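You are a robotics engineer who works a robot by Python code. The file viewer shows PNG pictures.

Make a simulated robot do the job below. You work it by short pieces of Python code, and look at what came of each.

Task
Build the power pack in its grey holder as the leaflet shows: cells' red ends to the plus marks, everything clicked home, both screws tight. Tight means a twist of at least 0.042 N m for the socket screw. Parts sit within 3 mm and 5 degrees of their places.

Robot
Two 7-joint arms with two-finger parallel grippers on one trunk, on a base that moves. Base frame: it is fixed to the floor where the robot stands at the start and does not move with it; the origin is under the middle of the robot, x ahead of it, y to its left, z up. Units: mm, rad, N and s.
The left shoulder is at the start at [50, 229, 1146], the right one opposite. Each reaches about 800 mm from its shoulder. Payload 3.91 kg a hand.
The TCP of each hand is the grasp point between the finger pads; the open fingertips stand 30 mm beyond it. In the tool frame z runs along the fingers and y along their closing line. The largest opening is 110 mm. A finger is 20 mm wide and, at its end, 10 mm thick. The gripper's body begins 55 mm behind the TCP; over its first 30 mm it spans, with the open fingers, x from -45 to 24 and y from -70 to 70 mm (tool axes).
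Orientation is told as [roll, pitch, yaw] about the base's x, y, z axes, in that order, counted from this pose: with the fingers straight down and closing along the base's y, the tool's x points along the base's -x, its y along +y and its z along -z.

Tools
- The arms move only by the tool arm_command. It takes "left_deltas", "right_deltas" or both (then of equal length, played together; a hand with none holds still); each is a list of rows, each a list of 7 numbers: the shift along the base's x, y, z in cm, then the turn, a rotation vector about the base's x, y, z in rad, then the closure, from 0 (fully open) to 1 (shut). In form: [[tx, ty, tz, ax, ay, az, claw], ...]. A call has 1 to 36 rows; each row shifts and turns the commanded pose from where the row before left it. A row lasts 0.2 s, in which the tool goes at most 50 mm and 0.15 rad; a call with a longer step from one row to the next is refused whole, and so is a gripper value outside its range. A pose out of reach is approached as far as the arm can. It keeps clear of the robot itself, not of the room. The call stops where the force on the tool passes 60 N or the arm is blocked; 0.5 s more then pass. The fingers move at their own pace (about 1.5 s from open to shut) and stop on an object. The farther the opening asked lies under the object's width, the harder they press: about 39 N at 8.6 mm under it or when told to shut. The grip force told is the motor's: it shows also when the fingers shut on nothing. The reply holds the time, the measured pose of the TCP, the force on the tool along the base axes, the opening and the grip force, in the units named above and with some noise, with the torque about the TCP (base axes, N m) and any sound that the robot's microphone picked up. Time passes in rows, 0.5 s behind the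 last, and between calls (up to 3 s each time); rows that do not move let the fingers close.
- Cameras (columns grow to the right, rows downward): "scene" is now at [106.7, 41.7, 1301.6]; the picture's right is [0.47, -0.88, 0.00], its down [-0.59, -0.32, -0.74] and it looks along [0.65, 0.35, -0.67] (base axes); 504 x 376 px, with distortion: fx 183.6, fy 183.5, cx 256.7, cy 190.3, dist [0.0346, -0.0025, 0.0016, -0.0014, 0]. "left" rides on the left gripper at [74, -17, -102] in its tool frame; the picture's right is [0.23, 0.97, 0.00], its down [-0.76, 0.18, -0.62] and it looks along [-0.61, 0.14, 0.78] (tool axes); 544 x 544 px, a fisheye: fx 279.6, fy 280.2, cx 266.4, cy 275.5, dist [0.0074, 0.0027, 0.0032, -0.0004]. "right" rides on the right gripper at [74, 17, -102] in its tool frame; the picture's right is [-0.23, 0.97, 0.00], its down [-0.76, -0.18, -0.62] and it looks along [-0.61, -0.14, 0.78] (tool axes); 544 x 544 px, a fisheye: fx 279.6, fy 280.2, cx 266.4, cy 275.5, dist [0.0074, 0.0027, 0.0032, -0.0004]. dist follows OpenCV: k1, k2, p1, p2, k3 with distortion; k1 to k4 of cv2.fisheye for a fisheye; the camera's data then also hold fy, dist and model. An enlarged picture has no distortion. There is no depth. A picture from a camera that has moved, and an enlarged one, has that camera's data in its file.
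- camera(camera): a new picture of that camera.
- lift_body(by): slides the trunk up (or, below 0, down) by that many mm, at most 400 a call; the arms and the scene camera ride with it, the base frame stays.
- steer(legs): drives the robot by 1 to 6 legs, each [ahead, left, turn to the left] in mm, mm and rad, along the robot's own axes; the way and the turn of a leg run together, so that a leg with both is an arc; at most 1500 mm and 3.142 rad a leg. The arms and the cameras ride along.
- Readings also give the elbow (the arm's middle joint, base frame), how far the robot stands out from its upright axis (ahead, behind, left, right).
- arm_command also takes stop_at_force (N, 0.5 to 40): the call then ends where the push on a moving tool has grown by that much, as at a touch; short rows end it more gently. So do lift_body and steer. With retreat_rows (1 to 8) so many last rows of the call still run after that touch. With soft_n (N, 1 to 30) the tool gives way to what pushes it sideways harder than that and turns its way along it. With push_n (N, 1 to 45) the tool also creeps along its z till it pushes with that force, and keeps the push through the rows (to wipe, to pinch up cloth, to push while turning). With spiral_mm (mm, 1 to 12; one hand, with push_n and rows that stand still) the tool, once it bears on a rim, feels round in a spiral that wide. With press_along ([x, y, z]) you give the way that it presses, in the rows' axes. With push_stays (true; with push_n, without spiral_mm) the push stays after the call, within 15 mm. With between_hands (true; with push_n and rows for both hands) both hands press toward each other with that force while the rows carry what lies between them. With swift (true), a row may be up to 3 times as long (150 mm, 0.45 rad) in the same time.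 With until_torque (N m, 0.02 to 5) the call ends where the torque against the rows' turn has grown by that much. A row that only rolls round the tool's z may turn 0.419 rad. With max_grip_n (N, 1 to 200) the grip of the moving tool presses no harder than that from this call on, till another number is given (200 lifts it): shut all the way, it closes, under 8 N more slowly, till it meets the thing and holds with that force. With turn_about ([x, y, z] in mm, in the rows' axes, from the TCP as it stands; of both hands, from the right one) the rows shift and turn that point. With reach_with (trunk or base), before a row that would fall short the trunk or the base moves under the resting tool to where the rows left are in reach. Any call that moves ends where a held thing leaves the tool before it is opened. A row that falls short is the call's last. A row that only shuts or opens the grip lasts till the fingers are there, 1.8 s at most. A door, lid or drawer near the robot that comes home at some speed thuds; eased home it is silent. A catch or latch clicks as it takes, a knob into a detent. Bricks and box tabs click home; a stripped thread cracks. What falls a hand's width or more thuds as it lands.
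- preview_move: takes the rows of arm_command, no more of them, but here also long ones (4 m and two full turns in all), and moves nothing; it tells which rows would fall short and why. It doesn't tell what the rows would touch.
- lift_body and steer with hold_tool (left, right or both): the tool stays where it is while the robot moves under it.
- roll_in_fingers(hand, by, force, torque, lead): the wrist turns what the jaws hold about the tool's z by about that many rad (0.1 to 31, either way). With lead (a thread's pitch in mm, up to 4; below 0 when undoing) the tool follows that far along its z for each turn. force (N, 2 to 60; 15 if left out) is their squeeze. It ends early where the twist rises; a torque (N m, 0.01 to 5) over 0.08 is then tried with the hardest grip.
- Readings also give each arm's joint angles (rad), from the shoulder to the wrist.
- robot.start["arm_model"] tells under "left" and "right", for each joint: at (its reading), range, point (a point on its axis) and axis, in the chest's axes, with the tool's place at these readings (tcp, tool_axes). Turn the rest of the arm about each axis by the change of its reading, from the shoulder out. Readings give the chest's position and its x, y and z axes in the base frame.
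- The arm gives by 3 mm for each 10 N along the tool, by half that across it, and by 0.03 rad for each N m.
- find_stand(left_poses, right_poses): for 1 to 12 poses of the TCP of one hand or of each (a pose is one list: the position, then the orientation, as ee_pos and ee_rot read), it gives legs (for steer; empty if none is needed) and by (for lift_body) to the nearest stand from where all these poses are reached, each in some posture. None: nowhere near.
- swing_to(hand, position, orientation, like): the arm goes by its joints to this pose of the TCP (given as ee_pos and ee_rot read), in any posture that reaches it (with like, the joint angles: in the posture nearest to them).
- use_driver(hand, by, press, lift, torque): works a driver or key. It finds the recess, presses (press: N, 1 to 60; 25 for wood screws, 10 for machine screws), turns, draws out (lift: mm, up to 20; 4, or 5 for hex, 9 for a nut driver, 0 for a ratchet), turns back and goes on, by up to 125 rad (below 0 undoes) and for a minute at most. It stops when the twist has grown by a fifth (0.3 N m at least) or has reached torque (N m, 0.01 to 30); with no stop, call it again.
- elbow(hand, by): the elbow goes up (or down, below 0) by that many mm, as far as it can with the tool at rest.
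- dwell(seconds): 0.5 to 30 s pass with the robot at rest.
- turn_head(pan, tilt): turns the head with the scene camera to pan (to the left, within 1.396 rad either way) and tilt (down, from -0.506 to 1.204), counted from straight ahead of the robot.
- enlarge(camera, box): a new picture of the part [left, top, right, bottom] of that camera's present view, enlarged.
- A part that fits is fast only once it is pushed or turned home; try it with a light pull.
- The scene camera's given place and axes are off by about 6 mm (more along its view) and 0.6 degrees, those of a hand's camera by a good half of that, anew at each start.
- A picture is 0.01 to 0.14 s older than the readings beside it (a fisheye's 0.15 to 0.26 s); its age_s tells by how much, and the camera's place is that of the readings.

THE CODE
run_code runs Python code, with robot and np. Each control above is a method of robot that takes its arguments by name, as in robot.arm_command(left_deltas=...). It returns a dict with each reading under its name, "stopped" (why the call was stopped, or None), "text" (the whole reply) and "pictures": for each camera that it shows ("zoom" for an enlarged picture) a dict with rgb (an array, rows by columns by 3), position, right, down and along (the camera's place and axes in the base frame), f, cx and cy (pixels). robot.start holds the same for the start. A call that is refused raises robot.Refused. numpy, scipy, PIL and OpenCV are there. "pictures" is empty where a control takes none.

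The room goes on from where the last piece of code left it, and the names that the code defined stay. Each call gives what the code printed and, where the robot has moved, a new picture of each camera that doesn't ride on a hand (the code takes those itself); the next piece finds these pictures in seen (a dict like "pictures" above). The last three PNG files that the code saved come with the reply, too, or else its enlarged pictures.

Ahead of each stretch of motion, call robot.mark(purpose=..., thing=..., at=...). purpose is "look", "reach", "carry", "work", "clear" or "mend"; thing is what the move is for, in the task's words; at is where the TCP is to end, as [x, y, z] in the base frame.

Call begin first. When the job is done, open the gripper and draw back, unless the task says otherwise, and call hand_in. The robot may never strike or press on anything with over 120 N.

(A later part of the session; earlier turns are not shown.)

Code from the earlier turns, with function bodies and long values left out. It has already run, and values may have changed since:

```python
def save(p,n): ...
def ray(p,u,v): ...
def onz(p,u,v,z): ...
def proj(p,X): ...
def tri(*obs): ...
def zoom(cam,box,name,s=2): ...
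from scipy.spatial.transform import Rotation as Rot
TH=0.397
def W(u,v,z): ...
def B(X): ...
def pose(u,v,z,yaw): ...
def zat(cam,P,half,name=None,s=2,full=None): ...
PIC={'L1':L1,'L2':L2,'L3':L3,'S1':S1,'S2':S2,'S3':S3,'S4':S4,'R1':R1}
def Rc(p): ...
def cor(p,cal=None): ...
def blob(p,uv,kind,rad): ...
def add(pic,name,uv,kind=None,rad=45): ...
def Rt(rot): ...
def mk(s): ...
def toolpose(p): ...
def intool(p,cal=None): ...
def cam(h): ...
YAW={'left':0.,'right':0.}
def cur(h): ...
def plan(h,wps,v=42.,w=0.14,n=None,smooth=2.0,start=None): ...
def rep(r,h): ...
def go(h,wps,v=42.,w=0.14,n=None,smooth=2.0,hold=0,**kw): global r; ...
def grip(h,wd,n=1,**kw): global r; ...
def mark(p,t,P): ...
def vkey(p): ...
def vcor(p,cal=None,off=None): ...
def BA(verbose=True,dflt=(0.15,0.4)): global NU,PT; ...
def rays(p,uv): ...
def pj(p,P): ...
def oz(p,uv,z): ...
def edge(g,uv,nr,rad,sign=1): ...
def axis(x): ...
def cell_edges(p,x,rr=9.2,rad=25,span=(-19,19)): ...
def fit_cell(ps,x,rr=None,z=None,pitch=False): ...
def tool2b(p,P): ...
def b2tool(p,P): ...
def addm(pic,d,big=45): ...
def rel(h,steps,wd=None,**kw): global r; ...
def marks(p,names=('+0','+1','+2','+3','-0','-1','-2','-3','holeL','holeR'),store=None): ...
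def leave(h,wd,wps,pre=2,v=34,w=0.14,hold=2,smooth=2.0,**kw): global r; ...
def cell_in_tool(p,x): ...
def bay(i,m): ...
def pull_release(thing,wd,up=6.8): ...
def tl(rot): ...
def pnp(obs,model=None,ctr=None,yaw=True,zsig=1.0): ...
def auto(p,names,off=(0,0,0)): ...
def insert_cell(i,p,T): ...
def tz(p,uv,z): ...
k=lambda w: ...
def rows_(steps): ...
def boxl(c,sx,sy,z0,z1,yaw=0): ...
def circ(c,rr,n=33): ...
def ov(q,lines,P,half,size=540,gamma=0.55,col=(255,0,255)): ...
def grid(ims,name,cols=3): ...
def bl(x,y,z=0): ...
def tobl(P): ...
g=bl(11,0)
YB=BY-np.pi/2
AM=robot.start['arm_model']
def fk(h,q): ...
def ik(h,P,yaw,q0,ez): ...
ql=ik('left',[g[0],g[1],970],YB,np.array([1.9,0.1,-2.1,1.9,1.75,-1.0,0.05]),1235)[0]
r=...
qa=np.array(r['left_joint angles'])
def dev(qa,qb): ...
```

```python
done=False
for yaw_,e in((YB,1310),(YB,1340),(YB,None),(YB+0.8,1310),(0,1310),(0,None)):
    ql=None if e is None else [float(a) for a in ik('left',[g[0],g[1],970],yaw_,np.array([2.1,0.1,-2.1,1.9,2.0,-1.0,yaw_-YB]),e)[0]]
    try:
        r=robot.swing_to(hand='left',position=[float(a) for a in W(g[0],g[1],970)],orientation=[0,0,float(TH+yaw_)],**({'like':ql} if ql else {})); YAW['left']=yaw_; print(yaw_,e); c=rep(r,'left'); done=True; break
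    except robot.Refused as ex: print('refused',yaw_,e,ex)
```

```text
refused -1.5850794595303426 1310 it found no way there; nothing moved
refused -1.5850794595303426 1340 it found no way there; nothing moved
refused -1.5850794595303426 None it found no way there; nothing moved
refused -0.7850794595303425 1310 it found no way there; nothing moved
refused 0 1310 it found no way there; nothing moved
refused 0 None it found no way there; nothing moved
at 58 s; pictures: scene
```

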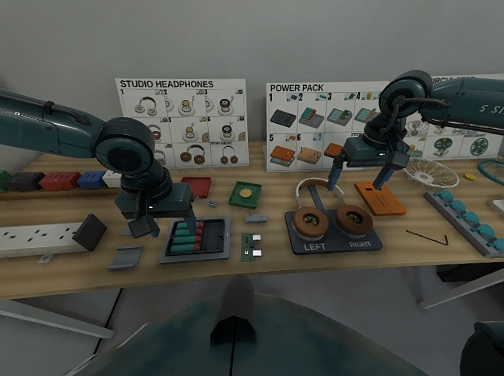

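```python
lo,hi=np.array(AM['right']['range']).T
def best(P,y):
    out=None
    for e in(1290,1260,1230,1200,1170,1140):
        q,cst,el=ik('right',P,y,np.array([1.9,0.3+(P[0]+150)/450,-1.95,1.6,-1.3,1.2,-1.8-y-(P[0]+150)/400]),e)
        m=np.minimum(q-lo,hi-q).min()
        if cst<.01 and(out is None or m>out[0]): out=(round(m,2),e,q)
    return out
for du,dv in((90,0),(120,0),(110,25)):
    print(du,dv)
    for nm,P,y in(('board',[-148,520,882],YB),('bplace',[-246,549,893],YB),('cap',[-385,645,890],-0.5),('disp',[-271,664,890],-1.0),('lid',[255,655,885],0.03),('lid2',[255,655,885],0.03-np.pi),('lidp',[-294,548,903],-1.53),('lidp2',[-294,548,903],-1.53-np.pi),('holeL',[-356,546,912],-1.0),('scr',[-120,604,902],-1.0)):
        print('  ',nm,best(np.array(P)+[du,-dv,0],y))
```

```text
90 0
   board (np.float64(0.4), 1140, array([ 1.57,  0.61, -1.83,  2.11, -1.71,  1.35, -0.04]))
   bplace (np.float64(0.66), 1170, array([ 1.67,  0.26, -1.88,  1.82, -1.55,  1.28, -0.01]))
   cap (np.float64(0.13), 1140, array([ 1.57, -0.27, -1.84,  0.91, -1.4 ,  1.36, -1.47]))
   disp (np.float64(0.5), 1140, array([ 1.57,  0.1 , -1.78,  1.26, -1.51,  1.37, -0.98]))
   lid (np.float64(-0.09), 1140, array([ 1.56,  1.16, -1.8 ,  1.24, -1.5 ,  1.35, -3.09]))
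   lid2 (np.float64(0.66), 1140, array([ 1.56,  1.16, -1.8 ,  1.24, -1.5 ,  1.35,  0.05]))
   lidp (np.float64(0.54), 1140, array([ 1.56,  0.14, -1.73,  1.7 , -1.6 ,  1.42, -0.04]))
   lidp2 (np.float64(0.09), 1290, array([ 2.11, -0.13, -2.3 ,  1.7 , -0.96,  0.82,  2.91]))
   holeL (np.float64(0.34), 1140, array([ 1.56, -0.06, -1.7 ,  1.51, -1.57,  1.44, -0.57]))
   scr (np.float64(0.67), 1170, array([ 1.69,  0.62, -1.89,  1.84, -1.54,  1.31, -0.93]))
120 0
   board (np.float64(0.36), 1140, array([ 1.57,  0.72, -1.83,  2.15, -1.72,  1.35, -0.1 ]))
   bplace (np.float64(0.62), 1140, array([ 1.56,  0.38, -1.77,  1.89, -1.64,  1.38, -0.04]))
   cap (np.float64(0.24), 1140, array([ 1.57, -0.16, -1.81,  1.06, -1.46,  1.36, -1.43]))
   disp (np.float64(0.59), 1140, array([ 1.57,  0.19, -1.78,  1.35, -1.53,  1.37, -0.99]))
   lid (np.float64(-0.2), 1140, array([ 1.56,  1.16, -1.81,  1.14, -1.47,  1.35, -3.2 ]))
   lid2 (np.float64(0.66), 1140, array([ 1.56,  1.16, -1.81,  1.14, -1.47,  1.35, -0.06]))
   lidp (np.float64(0.61), 1170, array([ 1.67,  0.21, -1.84,  1.78, -1.53,  1.31, -0.05]))
   lidp2 (np.float64(0.07), 1290, array([ 2.1 , -0.03, -2.3 ,  1.79, -1.05,  0.82,  2.93]))
   holeL (np.float64(0.44), 1140, array([ 1.56,  0.04, -1.7 ,  1.61, -1.59,  1.44, -0.56]))
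   scr (np.float64(0.64), 1170, array([ 1.69,  0.7 , -1.9 ,  1.87, -1.55,  1.31, -0.99]))
110 25
   board (np.float64(0.29), 1140, array([ 1.57,  0.69, -1.85,  2.22, -1.74,  1.35, -0.  ]))
   bplace (np.float64(0.56), 1140, array([ 1.56,  0.35, -1.77,  1.95, -1.65,  1.39,  0.06]))
   cap (np.float64(0.24), 1140, array([ 1.57, -0.16, -1.8 ,  1.15, -1.48,  1.36, -1.34]))
   disp (np.float64(0.6), 1140, array([ 1.57,  0.2 , -1.77,  1.44, -1.55,  1.37, -0.89]))
   lid (np.float64(-0.12), 1140, array([ 1.56,  1.25, -1.79,  1.3 , -1.51,  1.35, -3.12]))
   lid2 (np.float64(0.66), 1140, array([ 1.56,  1.25, -1.79,  1.3 , -1.51,  1.35,  0.02]))
   lidp (np.float64(0.59), 1140, array([ 1.56,  0.2 , -1.73,  1.84, -1.62,  1.42,  0.04]))
   lidp2 (np.float64(-0.04), 1290, array([ 2.1 , -0.04, -2.26,  1.84, -1.1 ,  0.83,  3.04]))
   holeL (np.float64(0.41), 1140, array([ 1.56,  0.01, -1.7 ,  1.66, -1.59,  1.45, -0.48]))
   scr (np.float64(0.55), 1140, array([ 1.56,  0.73, -1.74,  1.96, -1.64,  1.42, -0.9 ]))
at 58 s; pictures: none, as the robot has not moved
```

```python
def at_stand(P,du,dv,th):
    c0=np.array([-160,170,0.]); return Rot.from_rotvec([0,0,-th]).apply(np.array(P)-c0-[du,dv,0])+c0
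POS=(('board',[-148,520,882],YB),('bplace',[-246,549,893],YB),('cap',[-385,645,890],-0.5),('caph',[-385,645,935],-0.5),('disp',[-271,664,890],-1.0),('lid',[258,660,885],0.03),('lidp',[-294,548,903],-1.53),('holeL',[-356,546,912],-1.0),('scr',[-120,604,902],-1.0))
for st in((0,0,0.27),(0,20,0.27),(-10,25,0.25),(0,20,0.35),(-20,30,0.2)):
    print(st)
    for e in(1220,1170):
        o=[]
        for nm,P,y in POS:
            P2=at_stand(P,*st); y2=y-st[2]
            q,cst,el=ik('right',P2,y2,np.array([1.9,min(0.3+(P2[0]+150)/450,1.2),-1.95,1.6,-1.3,1.2,-1.8-y2-(P2[0]+150)/400]),e)
            m=np.minimum(q-lo,hi-q); o.append((nm,round(float(m.min()),2),int(m.argmin())+1,float(q[1]),float(q[3])) if cst<.01 else (nm,'X'))
        print('  ',e,o)
p=vcor(PIC['S2lid']); print(oz(p,[(315,170),(587,540)],858.5))
```

```text
(0, 0, 0.27)
   1220 [('board', 0.34, 4, 0.51, 2.17), ('bplace', 0.49, 3, 0.23, 1.82), ('cap', 'X'), ('caph', 0.11, 2, -0.29, 0.88), ('disp', 0.33, 3, 0.09, 1.32), ('lid', -0.74, 3, 1.28, 1.67), ('lidp', 0.49, 2, 0.09, 1.67), ('holeL', 0.29, 2, -0.11, 1.42), ('scr', 0.41, 3, 0.64, 1.97)]
   1170 [('board', 0.34, 4, 0.59, 2.17), ('bplace', 0.69, 3, 0.3, 1.82), ('cap', 0.16, 2, -0.24, 0.85), ('caph', 0.22, 2, -0.18, 0.88), ('disp', 0.59, 2, 0.19, 1.32), ('lid', 0.19, 7, 1.67, 1.67), ('lidp', 0.56, 2, 0.16, 1.67), ('holeL', 0.36, 2, -0.04, 1.42), ('scr', 0.54, 4, 0.72, 1.97)]
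(0, 20, 0.27)
   1220 [('board', 0.29, 4, 0.49, 2.22), ('bplace', 0.51, 3, 0.22, 1.88), ('cap', 0.02, 2, -0.38, 0.96), ('caph', 0.16, 2, -0.24, 0.99), ('disp', 0.37, 3, 0.11, 1.41), ('lid', -0.94, 3, 1.3, 1.75), ('lidp', 0.48, 2, 0.08, 1.72), ('holeL', 0.29, 2, -0.11, 1.48), ('scr', 0.42, 3, 0.65, 2.04)]
   1170 [('board', 0.29, 4, 0.58, 2.22), ('bplace', 0.63, 4, 0.29, 1.88), ('cap', 0.19, 2, -0.21, 0.96), ('caph', 0.24, 2, -0.16, 0.99), ('disp', 0.61, 2, 0.21, 1.41), ('lid', 0.21, 7, 1.68, 1.75), ('lidp', 0.55, 2, 0.15, 1.72), ('holeL', 0.35, 2, -0.05, 1.48), ('scr', 0.47, 4, 0.73, 2.04)]
(-10, 25, 0.25)
   1220 [('board', 0.26, 4, 0.5, 2.25), ('bplace', 0.51, 3, 0.22, 1.91), ('cap', 0.06, 2, -0.34, 1.01), ('caph', 0.18, 2, -0.22, 1.04), ('disp', 0.38, 3, 0.12, 1.44), ('lid', -0.91, 3, 1.3, 1.73), ('lidp', 0.49, 2, 0.09, 1.75), ('holeL', 0.3, 2, -0.1, 1.52), ('scr', 0.42, 3, 0.66, 2.06)]
   1170 [('board', 0.26, 4, 0.58, 2.25), ('bplace', 0.61, 4, 0.29, 1.9), ('cap', 0.21, 2, -0.19, 1.01), ('caph', 0.26, 2, -0.14, 1.04), ('disp', 0.61, 2, 0.21, 1.44), ('lid', 0.19, 7, 1.67, 1.73), ('lidp', 0.55, 2, 0.15, 1.75), ('holeL', 0.36, 2, -0.04, 1.52), ('scr', 0.45, 4, 0.74, 2.06)]
(0, 20, 0.35)
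   1220 [('board', 0.22, 4, 0.58, 2.29), ('bplace', 0.49, 3, 0.31, 1.95), ('cap', 0.2, 2, -0.2, 1.09), ('caph', 0.3, 2, -0.1, 1.12), ('disp', 0.38, 3, 0.23, 1.51), ('lid', -1.44, 3, 1.28, 1.79), ('lidp', 0.54, 3, 0.18, 1.8), ('holeL', 0.39, 2, -0.01, 1.56), ('scr', 0.37, 3, 0.76, 2.11)]
   1170 [('board', 0.22, 4, 0.67, 2.29), ('bplace', 0.56, 4, 0.39, 1.95), ('cap', 0.33, 2, -0.07, 1.09), ('caph', 0.38, 2, -0.02, 1.12), ('disp', 0.64, 3, 0.33, 1.51), ('lid', 0.2, 7, 1.78, 1.79), ('lidp', 0.64, 2, 0.24, 1.8), ('holeL', 0.46, 2, 0.06, 1.56), ('scr', 0.4, 4, 0.84, 2.11)]
(-20, 30, 0.2)
   1220 [('board', 0.27, 4, 0.47, 2.24), ('bplace', 0.52, 3, 0.19, 1.9), ('cap', 0.03, 2, -0.37, 1.01), ('caph', 0.14, 2, -0.26, 1.04), ('disp', 0.39, 3, 0.08, 1.43), ('lid', -0.69, 3, 1.28, 1.7), ('lidp', 0.46, 2, 0.06, 1.75), ('holeL', 0.27, 2, -0.13, 1.52), ('scr', 0.43, 3, 0.63, 2.05)]
   1170 [('board', 0.27, 4, 0.56, 2.24), ('bplace', 0.61, 4, 0.26, 1.9), ('cap', 0.17, 2, -0.23, 1.01), ('caph', 0.22, 2, -0.18, 1.04), ('disp', 0.57, 2, 0.17, 1.43), ('lid', 0.17, 7, 1.67, 1.7), ('lidp', 0.52, 2, 0.12, 1.75), ('holeL', 0.33, 2, -0.07, 1.52), ('scr', 0.46, 4, 0.7, 2.05)]
[[270.411 746.46  858.5  ]
 [275.188 620.521 858.5  ]]
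at 58 s; pictures: none, as the robot has not moved
```

```python
def dev2(qa,qb):
    S=np.linspace(0,1,21); P=np.array([fk('left',qa+(qb-qa)*s)[0] for s in S]); a,b=P[0],P[-1]
    return round(np.linalg.norm(P-a-S[:,None]*(b-a),axis=1).max())
for P in([-385,645,975],[-430,645,975],[-480,620,985],[-520,600,985],[-319,514,970]):
  for e in(1300,1250,1200):
    qb=ik('left',P,0,np.array([2.0,0.7,-2.2,1.8,1.8,-1.1,0.8]),e)[0]; print(P,e,qb,dev(qa,qb),dev2(qa,qb))
cr=cur('right')
rows,_=plan('right',[[g[0]+5,g[1],935,YB+.05,70],[g[0],g[1],882,YB,70],[g[0],g[1],925,YB,70],[-246,549,925,YB,70],[-246,549,893,YB,70],[-294,548,903,YB,70]],v=40,w=0.147)
print(len(rows),robot.preview_move(right_deltas=rows)['text'])
```

```text
[-385, 645, 975] 1300 [ 2.25  0.58 -2.49  1.72  2.12 -1.07  0.72] (185, 41) 200
[-385, 645, 975] 1250 [ 2.06  0.73 -2.19  1.72  1.9  -1.26  0.82] (202, 39) 217
[-385, 645, 975] 1200 [ 1.84  0.81 -1.87  1.72  1.74 -1.44  0.86] (215, 32) 229
[-430, 645, 975] 1300 [ 2.3   0.66 -2.57  1.71  2.13 -1.07  0.61] (162, 48) 194
[-430, 645, 975] 1250 [ 2.11  0.81 -2.26  1.71  1.91 -1.26  0.71] (177, 41) 211
[-430, 645, 975] 1200 [ 1.87  0.91 -1.91  1.71  1.74 -1.44  0.75] (188, 32) 223
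[-480, 620, 985] 1300 [ 2.42  0.8  -2.67  1.78  2.08 -1.11  0.53] (121, 43) 186
[-480, 620, 985] 1250 [ 2.23  0.96 -2.35  1.78  1.89 -1.3   0.62] (137, 31) 202
[-480, 620, 985] 1200 [ 1.95  1.06 -1.96  1.78  1.73 -1.48  0.67] (149, 19) 211
[-520, 600, 985] 1300 [ 2.53  0.88 -2.8   1.82  2.06 -1.11  0.45] (92, 46) 181
[-520, 600, 985] 1250 [ 2.36  1.06 -2.5   1.82  1.88 -1.3   0.53] (108, 33) 198
[-520, 600, 985] 1200 [ 2.06  1.18 -2.08  1.82  1.73 -1.48  0.58] (121, 16) 206
[-319, 514, 970] 1300 [ 2.28  0.66 -2.31  2.23  1.89 -1.06  1.27] (183, 1) 183
[-319, 514, 970] 1250 [ 2.07  0.77 -2.08  2.23  1.78 -1.25  1.32] (191, 2) 192
[-319, 514, 970] 1200 [ 1.84  0.84 -1.81  2.23  1.69 -1.43  1.35] (198, 7) 199
20 right hand would fall short: row 17, 18, 19, 20 (row 17: the arm would meet the other arm; short by 15.0 mm and 0.0 rad; the last pose is in reach with the trunk moved by -350.0 mm; with reach_with the robot looks for a place from which the rows are in reach)
at 58 s; pictures: scene
```

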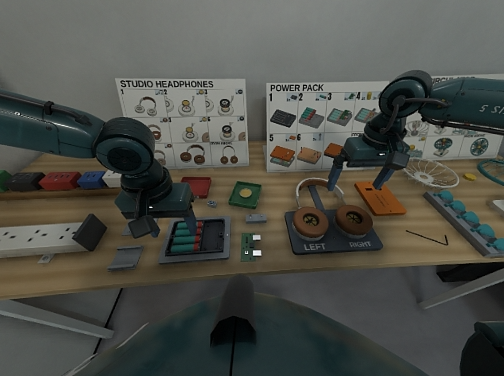

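```python
done=False
for P,e in(([-470,625,985],1280),([-470,625,985],1250),([-500,610,985],1265),([-520,600,985],1240),([-540,580,985],1220)):
    ql=[float(a) for a in ik('left',P,0,np.array([2.0,0.7,-2.2,1.8,1.8,-1.1,0.8]),e)[0]]
    mark('reach','button cap',P)
    try:
        r=robot.swing_to(hand='left',position=[float(a) for a in W(*P)],orientation=[0,0,float(TH)],like=ql); YAW['left']=0; print(P,e,ql); c=rep(r,'left'); done=True; break
    except robot.Refused as ex: print('refused',P,e,ql,ex)
```

```text
[-470, 625, 985] 1280 [2.32, 0.85, -2.52, 1.77, 2.0, -1.19, 0.59]
left t 62.3 pose [-536.6   544.75  957.67] yaw 0.5939 tilt [ 110.2 -375.5] F [-4.2  0.1  8. ] T [-0.14  0.33 -0.1 ] w 75.0 g 0.1 q [ 1.05  1.56 -1.08  1.95  1.87 -1.31  0.93] stop stopped (left hand): the force on the tool passed its limit at 70 N (the readings are from after the stop); the commanded pose is now the measured one ['stops so far: 1, the hardest at 70 N', 'stopped (left hand): the force on the tool passed its limit at 70 N (the readings are from after the stop); the commanded pose is now the measured one']
at 62 s; hardest force stop 70 N; pictures: scene
```

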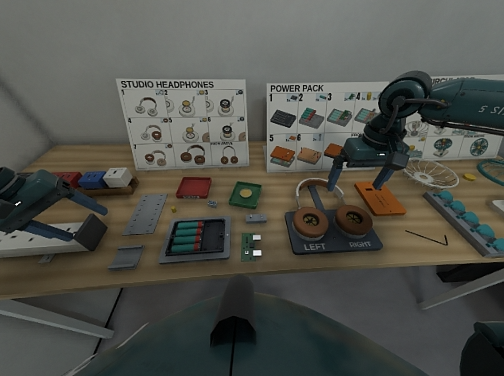

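```python
print(r['text'])
s=zoom('scene',[0,165,130,270],'a.png')
p=cam('left'); save(p,'b.png')
print(tool2b(p,[[10,37,30],[-10,37,30],[10,47,30],[-10,47,30],[10,-37,30],[-10,-37,30]]))
X,e=tri((vcor(PIC['S2']),135,193),(cor(cam('scene')),94,214)); print(B(X),e)
```

```text
time_s: 62.3
left_ee_pos: [295.0, 703.9, 959.2]
left_ee_rot: [-0.373, 0.117, 0.968]
left_ft_force: [-1.5, 3.9, 8.0]
left_wrist_torque: [0.25, 0.26, -0.1]
left_grip_width: 75.0
left_grasp_force: 0.1
left_joint angles: [1.047, 1.559, -1.084, 1.946, 1.868, -1.306, 0.927]
left_elbow: [-49.5, 733.0, 1143.3]
right_ee_pos: [604.6, 135.0, 1004.1]
right_ee_rot: [0.004, -0.001, 0.428]
right_ft_force: [0.3, 0.0, 0.5]
right_wrist_torque: [-0.02, -0.04, 0.01]
right_grip_width: 109.8
right_grasp_force: 0.0
right_joint angles: [1.986, 0.993, -1.944, 1.871, -1.36, 1.485, -2.34]
right_elbow: [488.2, -141.3, 1212.2]
trunk travel left (down, up): [-367.0, 136.0]
robot x, y, heading: [94.1, 213.1, 0.403]
stands out: [486.0, 295.0, 597.0, 547.0]
chest position: [94.7, 211.4, 1146.5]
chest axes: [[0.9198, 0.3923, 0.001], [-0.3923, 0.9198, -0.0004], [-0.0011, 0.0, 1.0]]
head pan, tilt: [-0.052, 0.798]
stops so far: 1, the hardest at 70 N
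stopped (left hand): the force on the tool passed its limit at 70 N (the readings are from after the stop); the commanded pose is now the measured one
[[-548.351  519.668  917.647]
 [-559.102  536.373  915.331]
 [-555.948  514.275  914.013]
 [-566.699  530.98   911.697]
 [-492.136  559.577  944.538]
 [-502.887  576.281  942.222]]
[-540.886  583.544  921.687] [1.15, 1.15]
at 62 s; pictures: a.png, b.png
```

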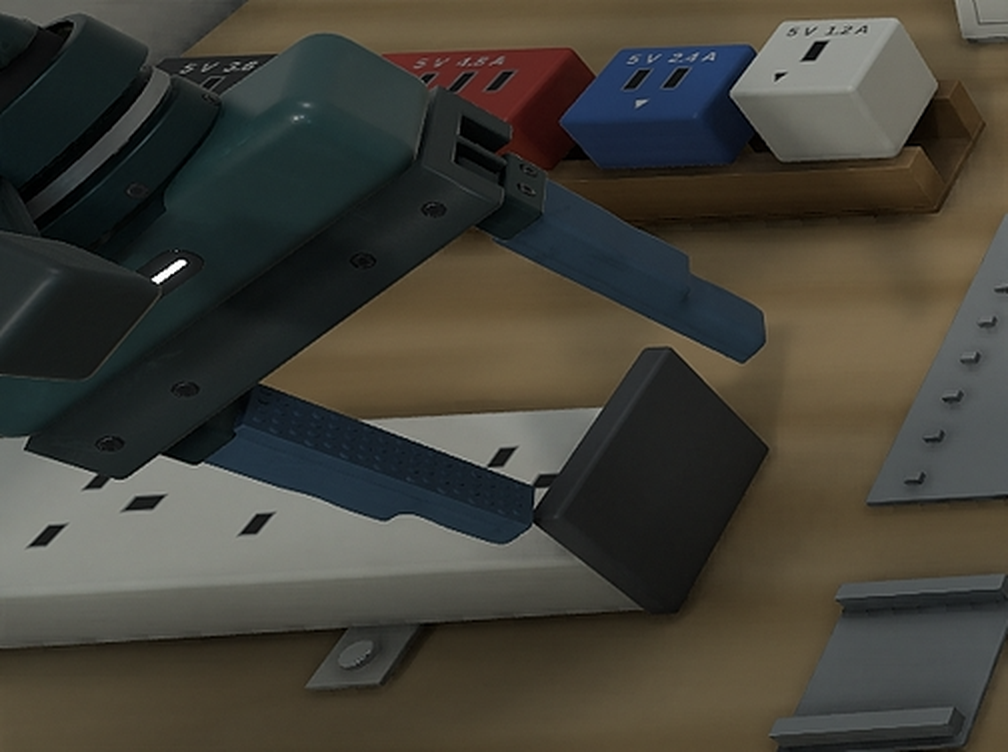

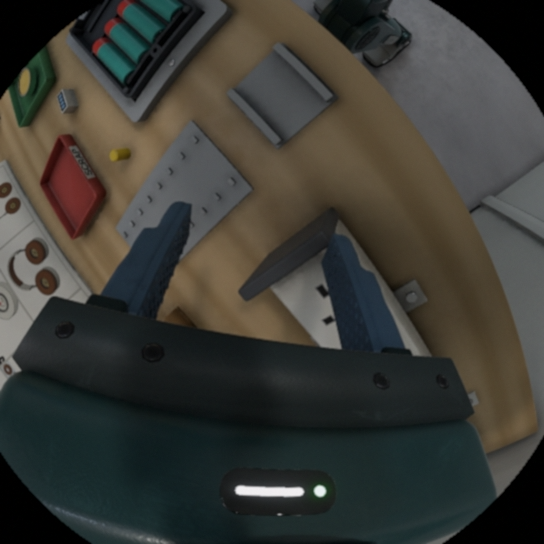

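```python
mark('mend','button cap',[c[0]-2,c[1],c[2]+55])
c=rel('left',[(-1.5,0.5,6),(-1,0,16),(0,0,22),(0,0,11)],wd=70)
t=[-440,632,990,0.0,40]
rows,_=plan('left',[t],v=30,w=0.13); print(len(rows),robot.preview_move(left_deltas=rows)['text'])
s=zoom('scene',[0,165,130,270],'a.png'); s['cam']='scene'
print(oz(vcor(PIC['S2']),[(247,360),(108,508)],849),oz(cor(s),[(769,450),(678,612)],849))
```

```text
left t 63.5 pose [-538.2   543.35 1011.19] yaw 0.6029 tilt [ 121.1 -391.2] F [-0.4 -0.4 -0.5] T [-0.01  0.03  0.01] w 70.1 g 0.2 q [ 1.11  1.57 -0.99  1.94  1.94 -1.43  0.97] stop None ["left joints allow a turn about the tool's z of: [3.84, -1.92]", 'stops so far: 1, the hardest at 70 N']
8 every row is in reach
[[-550.546  592.918  849.   ]
 [-547.623  525.437  849.   ]] [[-551.068  591.308  849.   ]
 [-548.429  523.635  849.   ]]
at 63 s; pictures: scene, a.png
```

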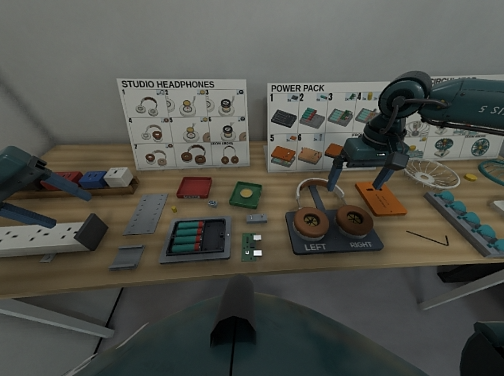

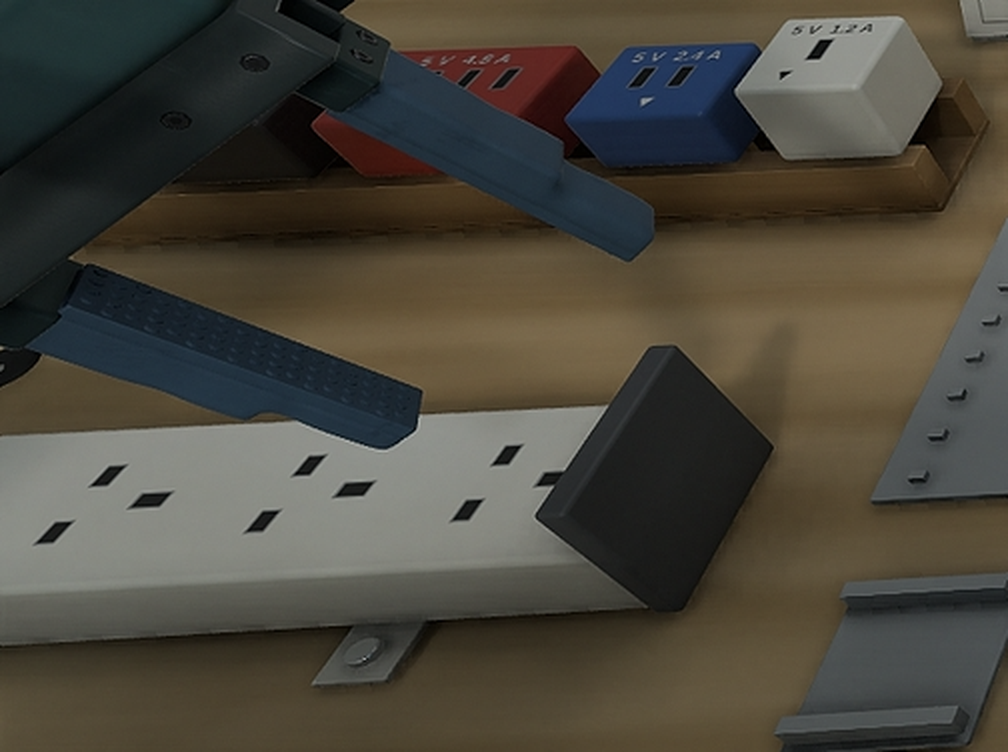

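```python
wps=[[-420,545,1005,0.0,70],[g[0]-5,g[1],945,YB+.05,70],[g[0],g[1],905,YB,70]]
rows,_=plan('left',wps+[[g[0],g[1],882,YB,70],[g[0],g[1],925,YB,70],[-246,549,925,YB,70],[-246,549,893,YB,70]],v=36,w=0.145)
print(len(rows),robot.preview_move(left_deltas=rows)['text'])
# what a least-motion solver would do with the elbow
def sim(h,rows):
    q=np.array(r[h+'_joint angles']); t,R,e=fk(h,q); t=W(*t); out=[]
    for row in rows:
        t=t+np.array(row[:3])*10; R=Rot.from_rotvec(row[3:6]).as_matrix()@R
        for it in range(8):
            f=lambda q:np.r_[W(*fk(h,q)[0])-t,300*Rot.from_matrix(fk(h,q)[1]@R.T).as_rotvec()]
            e0=f(q); J=np.stack([(f(q+1e-5*d)-e0)/1e-5 for d in np.eye(7)],1); q=q-J.T@np.linalg.solve(J@J.T+100*np.eye(6),e0)
        out.append((q.round(2),fk(h,q)[2].round(0)))
    return out
for o in sim('left',rows)[::3]: print(*o)
```

```text
25 every row is in reach
[ 1.12  1.55 -0.98  1.96  1.91 -1.45  0.97] [-698.  241. 1147.]
[ 1.19  1.31 -0.97  2.09  1.69 -1.66  1.02] [-684.  308. 1121.]
[ 1.26  1.01 -1.06  2.14  1.57 -1.87  0.96] [-643.  390. 1102.]
[ 1.27  0.79 -1.13  2.15  1.51 -1.87  0.76] [-597.  439. 1086.]
[ 1.28  0.56 -1.22  2.09  1.45 -1.86  0.51] [-538.  480. 1075.]
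[ 1.29  0.33 -1.31  1.97  1.39 -1.82  0.2 ] [-471.  507. 1069.]
[ 1.23  0.24 -1.42  1.89  1.28 -1.73  0.01] [-445.  507. 1048.]
[ 1.27  0.43 -1.35  1.98  1.35 -1.75 -0.1 ] [-502.  494. 1064.]
[ 1.21  0.55 -1.38  1.99  1.29 -1.69 -0.2 ] [-535.  475. 1053.]
at 63 s; pictures: scene
```

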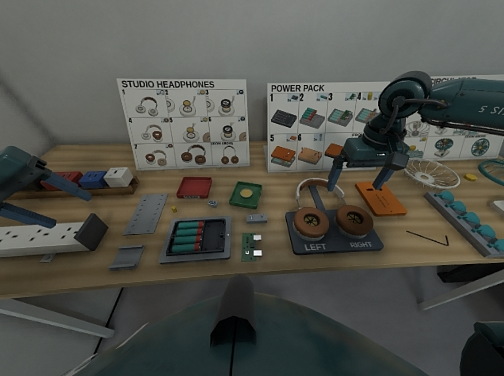

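```python
mark('reach','board',[g[0],g[1],882])
c=go('left',[[-420,545,1005,0.0,70],[g[0]-5,g[1],945,YB+.05,70],[g[0],g[1],912,YB,70]],v=36,w=0.145,hold=2)
print(B(r['left_elbow']))
p=zoom('left',[120,100,380,360],'a.png'); p['cam']='left'; PIC['L10']=p
s=zat('scene',(-150,530,860),55,'b.png')
```

```text
left t 67.7 pose [-148.67  520.61  910.46] yaw -1.5816 tilt [-0.5  7.2] F [-0.   0.7  0.4] T [0. 0. 0.] w 70.1 g 0.0 q [ 1.32  0.24 -1.48  1.89  1.35 -1.68  0.03] stop None ['left_mean force: [0.26, -0.13, 0.07]', 'right_mean force: [0.17, -0.03, 0.13]', "left joints allow a turn about the tool's z of: [2.967, -2.967]", 'stops so far: 1, the hardest at 70 N']
[-446.445  512.803 1072.3  ]
at 68 s; pictures: scene, a.png, b.png
```

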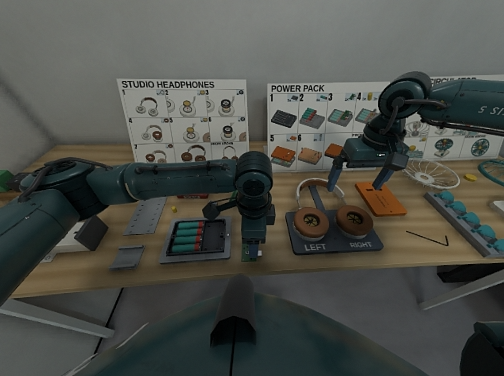

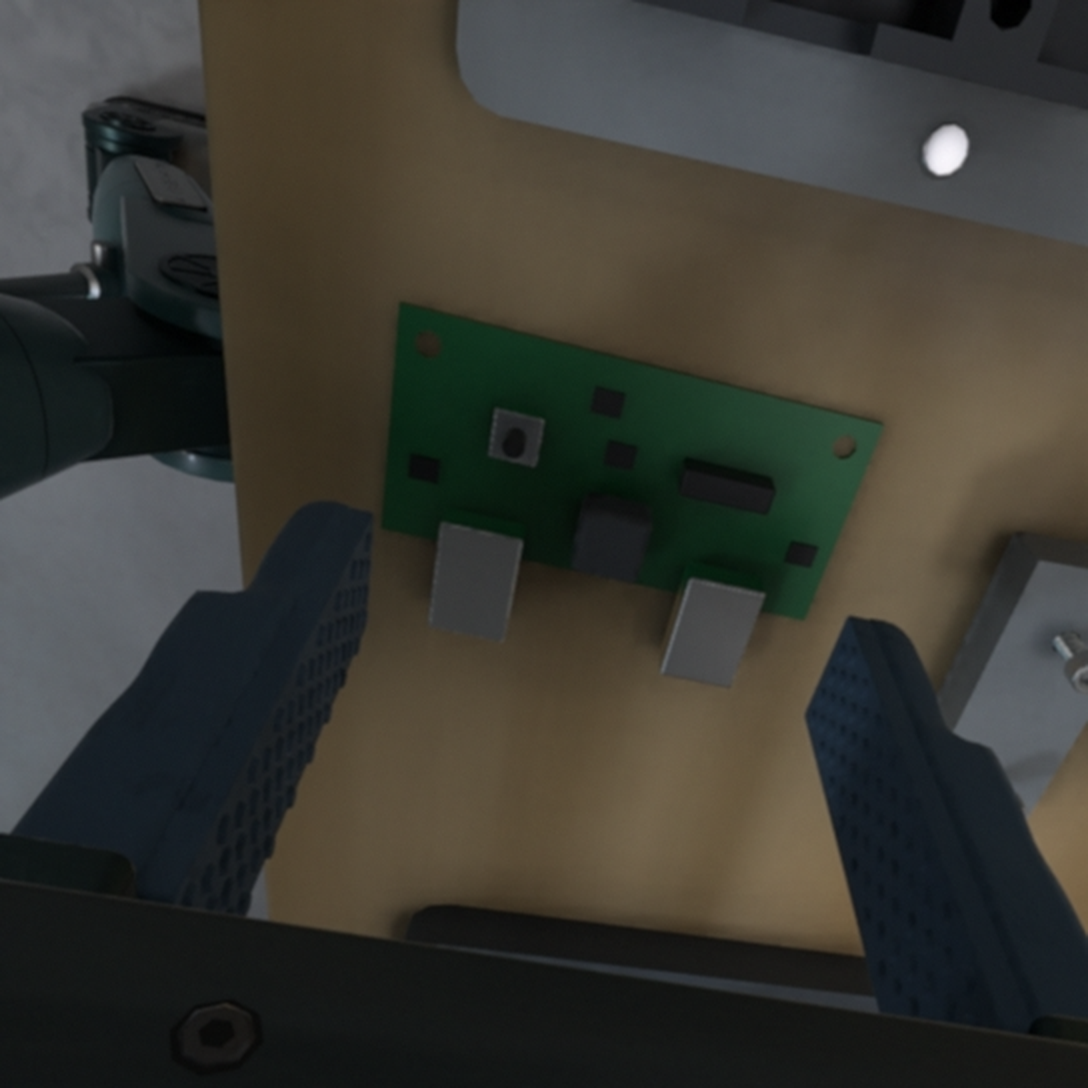

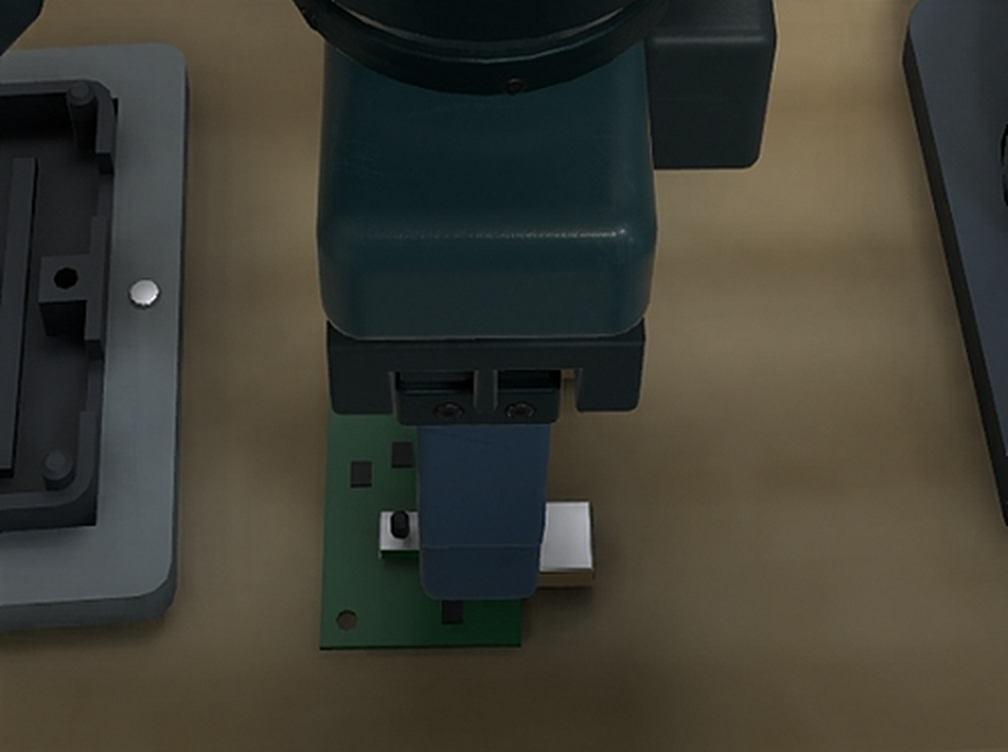

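```python
BM={'bhN':(-14,-35,0),'bhF':(-14,35,0),'bNL':(-19,-40,0),'bFL':(-19,40,0),'bNR':(19,-40,0),'bFR':(19,40,0),'uN1':(32.9,-28.8,6.7),'uN2':(12.4,-28.8,6.7),'uN3':(12.4,-15.2,6.7),'uN4':(32.9,-15.2,6.7),'uF1':(32.9,15.2,6.7),'uF2':(12.4,15.2,6.7),'uF3':(12.4,28.8,6.7),'uF4':(32.9,28.8,6.7),'sw':(-4,-19,8.5)}
BM={k:np.array(v,float) for k,v in BM.items()}
ob={'bNL':(401,304),'bFL':(882,423.5),'bNR':(382,527),'bFR':(805,618),'uN1':(430,626),'uN2':(440,522),'uN3':(523,540),'uN4':(504,642),'uF1':(660,673),'uF2':(689,577),'uF3':(765,593),'uF4':(730,687)}
x,T=pnp([(p,n,uv) for n,uv in ob.items()],model={k:bl(*v) for k,v in BM.items()})
gg=T(bl(11,0)); print(gg)
t=[gg[0],gg[1],gg[2]+31.5,YB+x[3]*1e-3,68]
mark('reach','board',t)
c=go('left',[[t[0],t[1],t[2]+10,t[3],68],t],v=12,smooth=1.5,hold=2)
p=zoom('left',[130,130,370,370],'a.png'); p['cam']='left'; PIC['L11']=p
```

```text
pnp [-0.94  0.5  -0.58  2.56] +- [0.17 0.08 0.33 2.17] {'bNL': [-1.2, -1.0], 'bFL': [1.2, 0.1], 'bNR': [-0.0, 1.0], 'bFR': [-0.8, 0.7], 'uN1': [0.4, -0.4], 'uN2': [2.9, 1.5], 'uN3': [-1.4, 0.6], 'uN4': [-0.4, -1.7], 'uF1': [1.5, -0.8], 'uF2': [1.8, 0.4], 'uF3': [-1.3, 0.2], 'uF4': [-0.4, -1.1]}
[-149.18   520.664  849.931]
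left t 69.0 pose [-148.38  518.84  881.16] yaw -1.5889 tilt [-1.6 -1.2] F [1.  0.5 0.7] T [-0.02 -0.   -0.02] w 66.9 g 0.0 q [ 1.27  0.25 -1.52  1.87  1.29 -1.63  0.01] stop None ['left_mean force: [0.58, 0.17, 0.25]', 'right_mean force: [-0.07, 0.2, -0.25]', "left joints allow a turn about the tool's z of: [2.967, -3.142]", 'stops so far: 1, the hardest at 70 N']
at 69 s; pictures: scene, a.png
```

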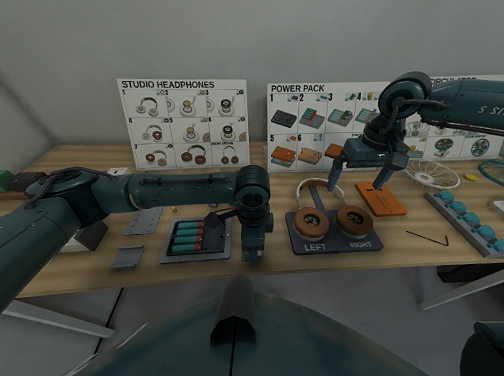

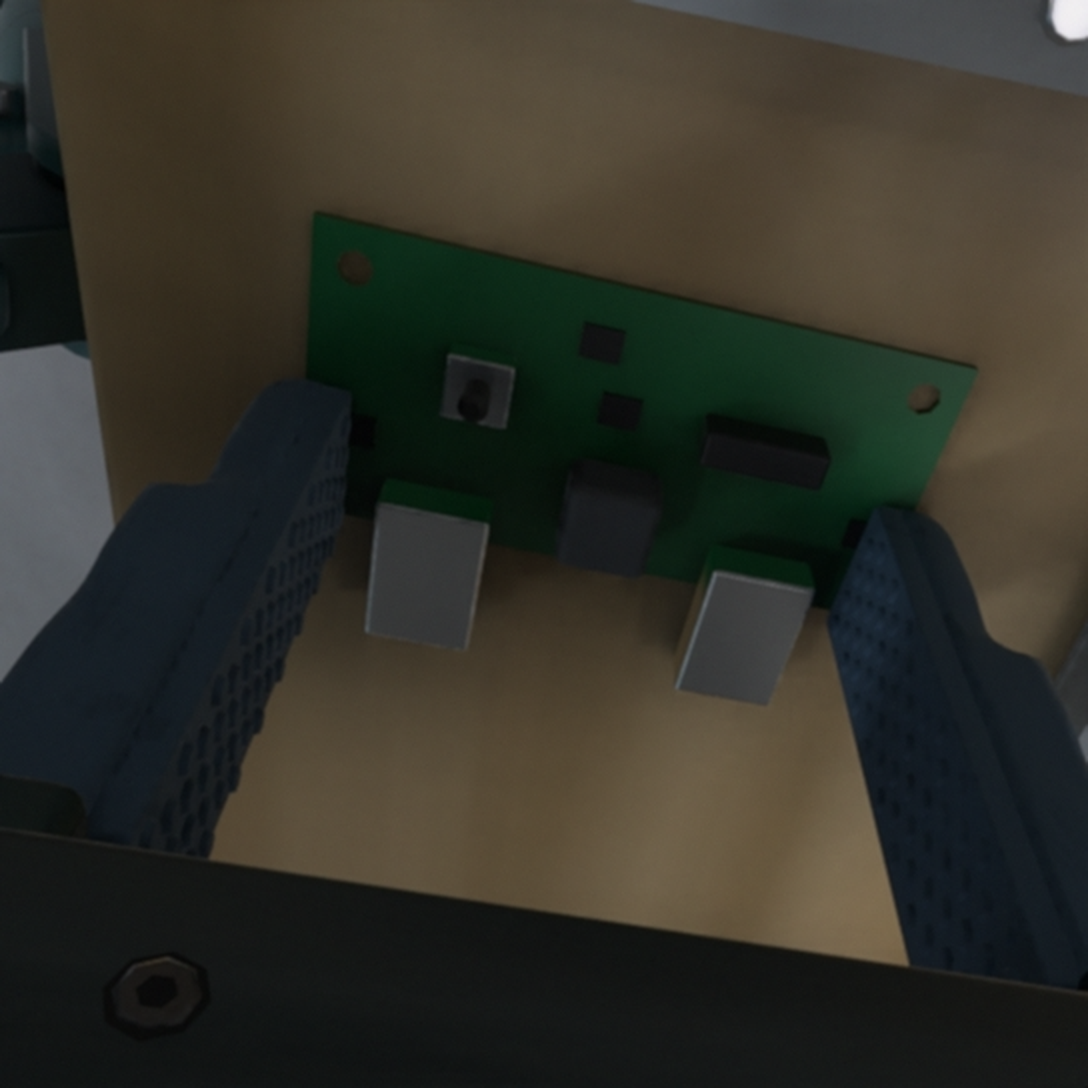

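```python
c=grip('left',46,n=2,max_grip_n=30)
p=zoom('left',[165,160,355,300],'a.png'); p['cam']='left'; PIC['L12']=p
```

```text
left t 70.0 pose [-148.37  518.87  881.18] yaw -1.5887 tilt [-1.3 -1.3] F [-0.6  0.6  0.2] T [-0.01 -0.01  0.01] w 56.9 g 26.3 q [ 1.27  0.25 -1.52  1.87  1.29 -1.63  0.01] stop None ['left_mean force: [0.17, 0.0, 0.01]', 'right_mean force: [0.1, -0.29, 0.01]', "left joints allow a turn about the tool's z of: [2.967, -3.142]", 'stops so far: 1, the hardest at 70 N']
at 70 s; pictures: scene, a.png
```

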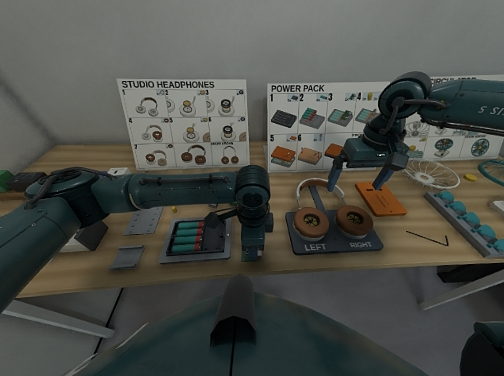

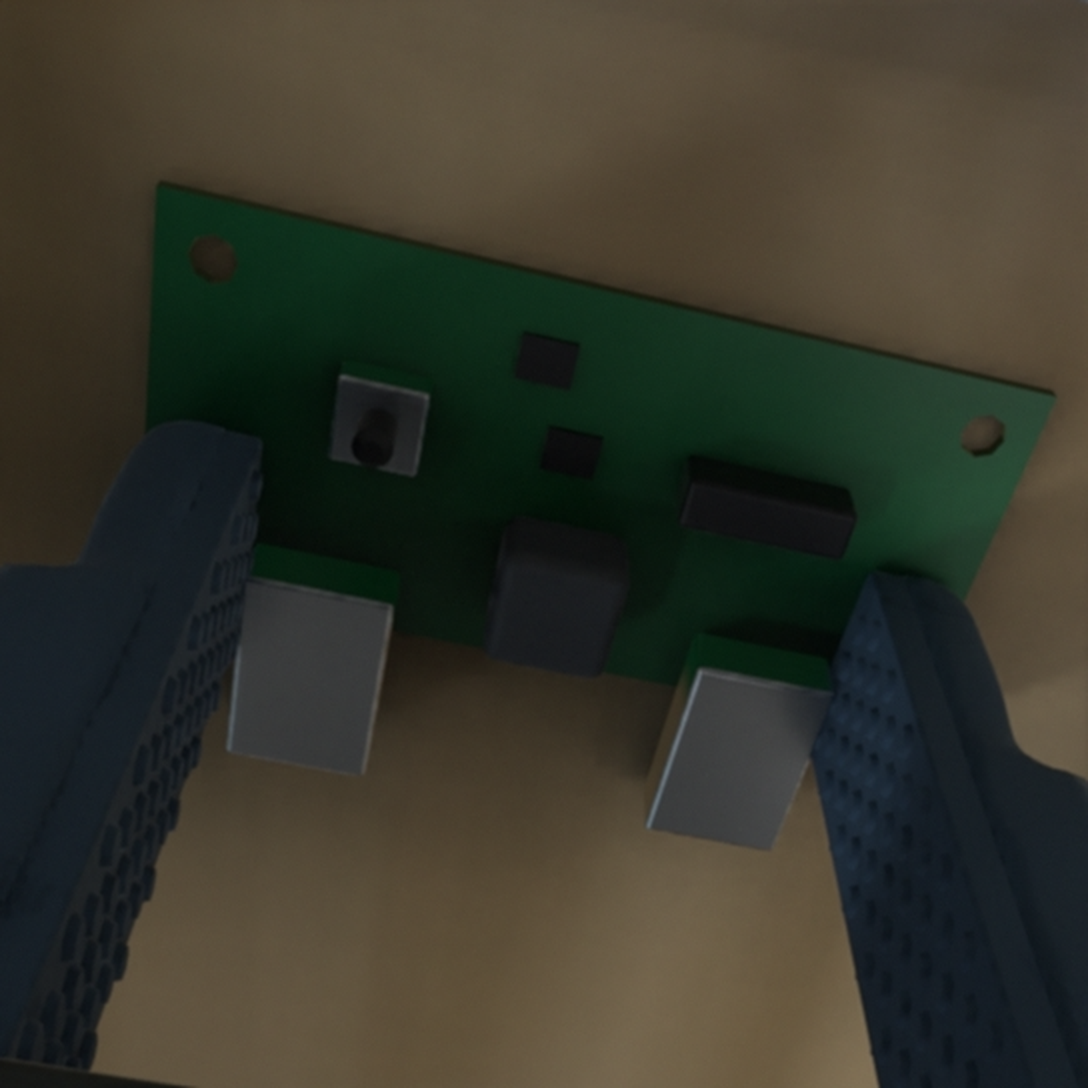

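```python
ob={'bNL':(157,187),'bFL':(1054,396),'uN1':(228,751),'uN3':(393,604),'uN4':(364,775),'uF1':(647,827),'uF2':(698,668),'uF4':(772,851),'bhN':blob(p,(214,258),'hole',45),'bhF':blob(p,(983,436),'hole',45),'sw':(370,449)}
print(ob['bhN'],ob['bhF'])
x,T=pnp([(p,n,uv) for n,uv in ob.items()],model={k:bl(*v) for k,v in BM.items()},zsig=5)
HB={k:b2tool(p,T(bl(*v)))[0] for k,v in BM.items()}; print(HB['bhN'],HB['bhF'],HB['uN1'])
SC=(PT['holeL']+PT['holeR'])/2; SC[2]=0; SY=np.arctan2(*(PT['holeR']-PT['holeL'])[1::-1]); print(SC,SY)
def sh(x,y,z): return SC+Rot.from_rotvec([0,0,SY]).apply([x,y,z])
def tosh(P): return Rot.from_rotvec([0,0,-SY]).apply(np.array(P)-SC)
print({n:tosh(PT[n]).round(2).tolist() for n in PT if n[0] in 'ph+'})
hx=(HB['bhN'][0]+HB['bhF'][0])/2
t=sh(22.1+hx,0,914); t=[*t,SY-np.pi/2,46]
mark('carry','board',[t[0],t[1],892])
c=go('left',[[c[0],c[1],920,c[3],46],[t[0]+12,t[1]-3,924,t[3],46],t],v=28,hold=2)
p=zoom('left',[130,100,390,360],'a.png'); p['cam']='left'; PIC['L13']=p
pN=zat('left',sh(22.1,-35,868),12,'b.png'); pF=zat('left',sh(22.1,35,868),12,'c.png')
```

```text
(np.float64(212.67), np.float64(258.55)) (np.float64(982.07), np.float64(434.43))
pnp [-0.04 -1.51 -0.2   1.2 ] +- [0.09 0.05 0.15 1.18] {'bNL': [-0.7, -1.2], 'bFL': [0.9, -0.5], 'uN1': [1.4, -0.1], 'uN3': [-2.4, 3.3], 'uN4': [-1.9, 0.0], 'uF1': [0.0, -0.2], 'uF2': [1.8, 0.6], 'uF4': [-2.5, -1.9], 'bhN': [0.5, 1.0], 'bhF': [-0.7, 0.1], 'sw': [2.0, 0.0]}
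[ 24.775 -35.294  30.878] [25.116 34.705 30.788] [-22.103 -28.874  24.231]
[-293.851  548.197    0.   ] 0.03719118445003564
{'+0': [-0.14, -33.44, 856.44], '+1': [-0.17, -11.1, 856.45], '+2': [-0.23, 11.23, 856.44], '+3': [-0.25, 33.58, 856.43], 'holeR': [62.67, 0.0, 868.99], 'hsL': [-78.3, -0.06, 860.69], 'hsR': [78.18, -0.08, 860.92], 'postNL': [-63.36, -42.74, 873.25], 'postNR': [63.98, -42.5, 873.23], 'postFR': [63.62, 42.52, 872.67], 'pinN': [22.12, -34.95, 863.67], 'pinF': [22.69, 34.01, 865.1], 'holeL': [-62.67, 0.0, 869.01], 'postFL': [-63.36, 42.54, 872.84]}
left t 72.1 pose [-247.95  552.6   914.24] yaw -1.5321 tilt [2.4 1.5] F [ 0.3 -0.1 -0.9] T [-0.02 -0.   -0.02] w 56.9 g 26.2 q [ 1.32  0.56 -1.44  1.99  1.38 -1.66 -0.13] stop None ['left_mean force: [-0.51, 0.12, -0.15]', 'right_mean force: [-0.21, -0.7, -0.01]', "left joints allow a turn about the tool's z of: [2.793, -3.142]", 'stops so far: 1, the hardest at 70 N']
at 72 s; pictures: scene, a.png, b.png, c.png
```

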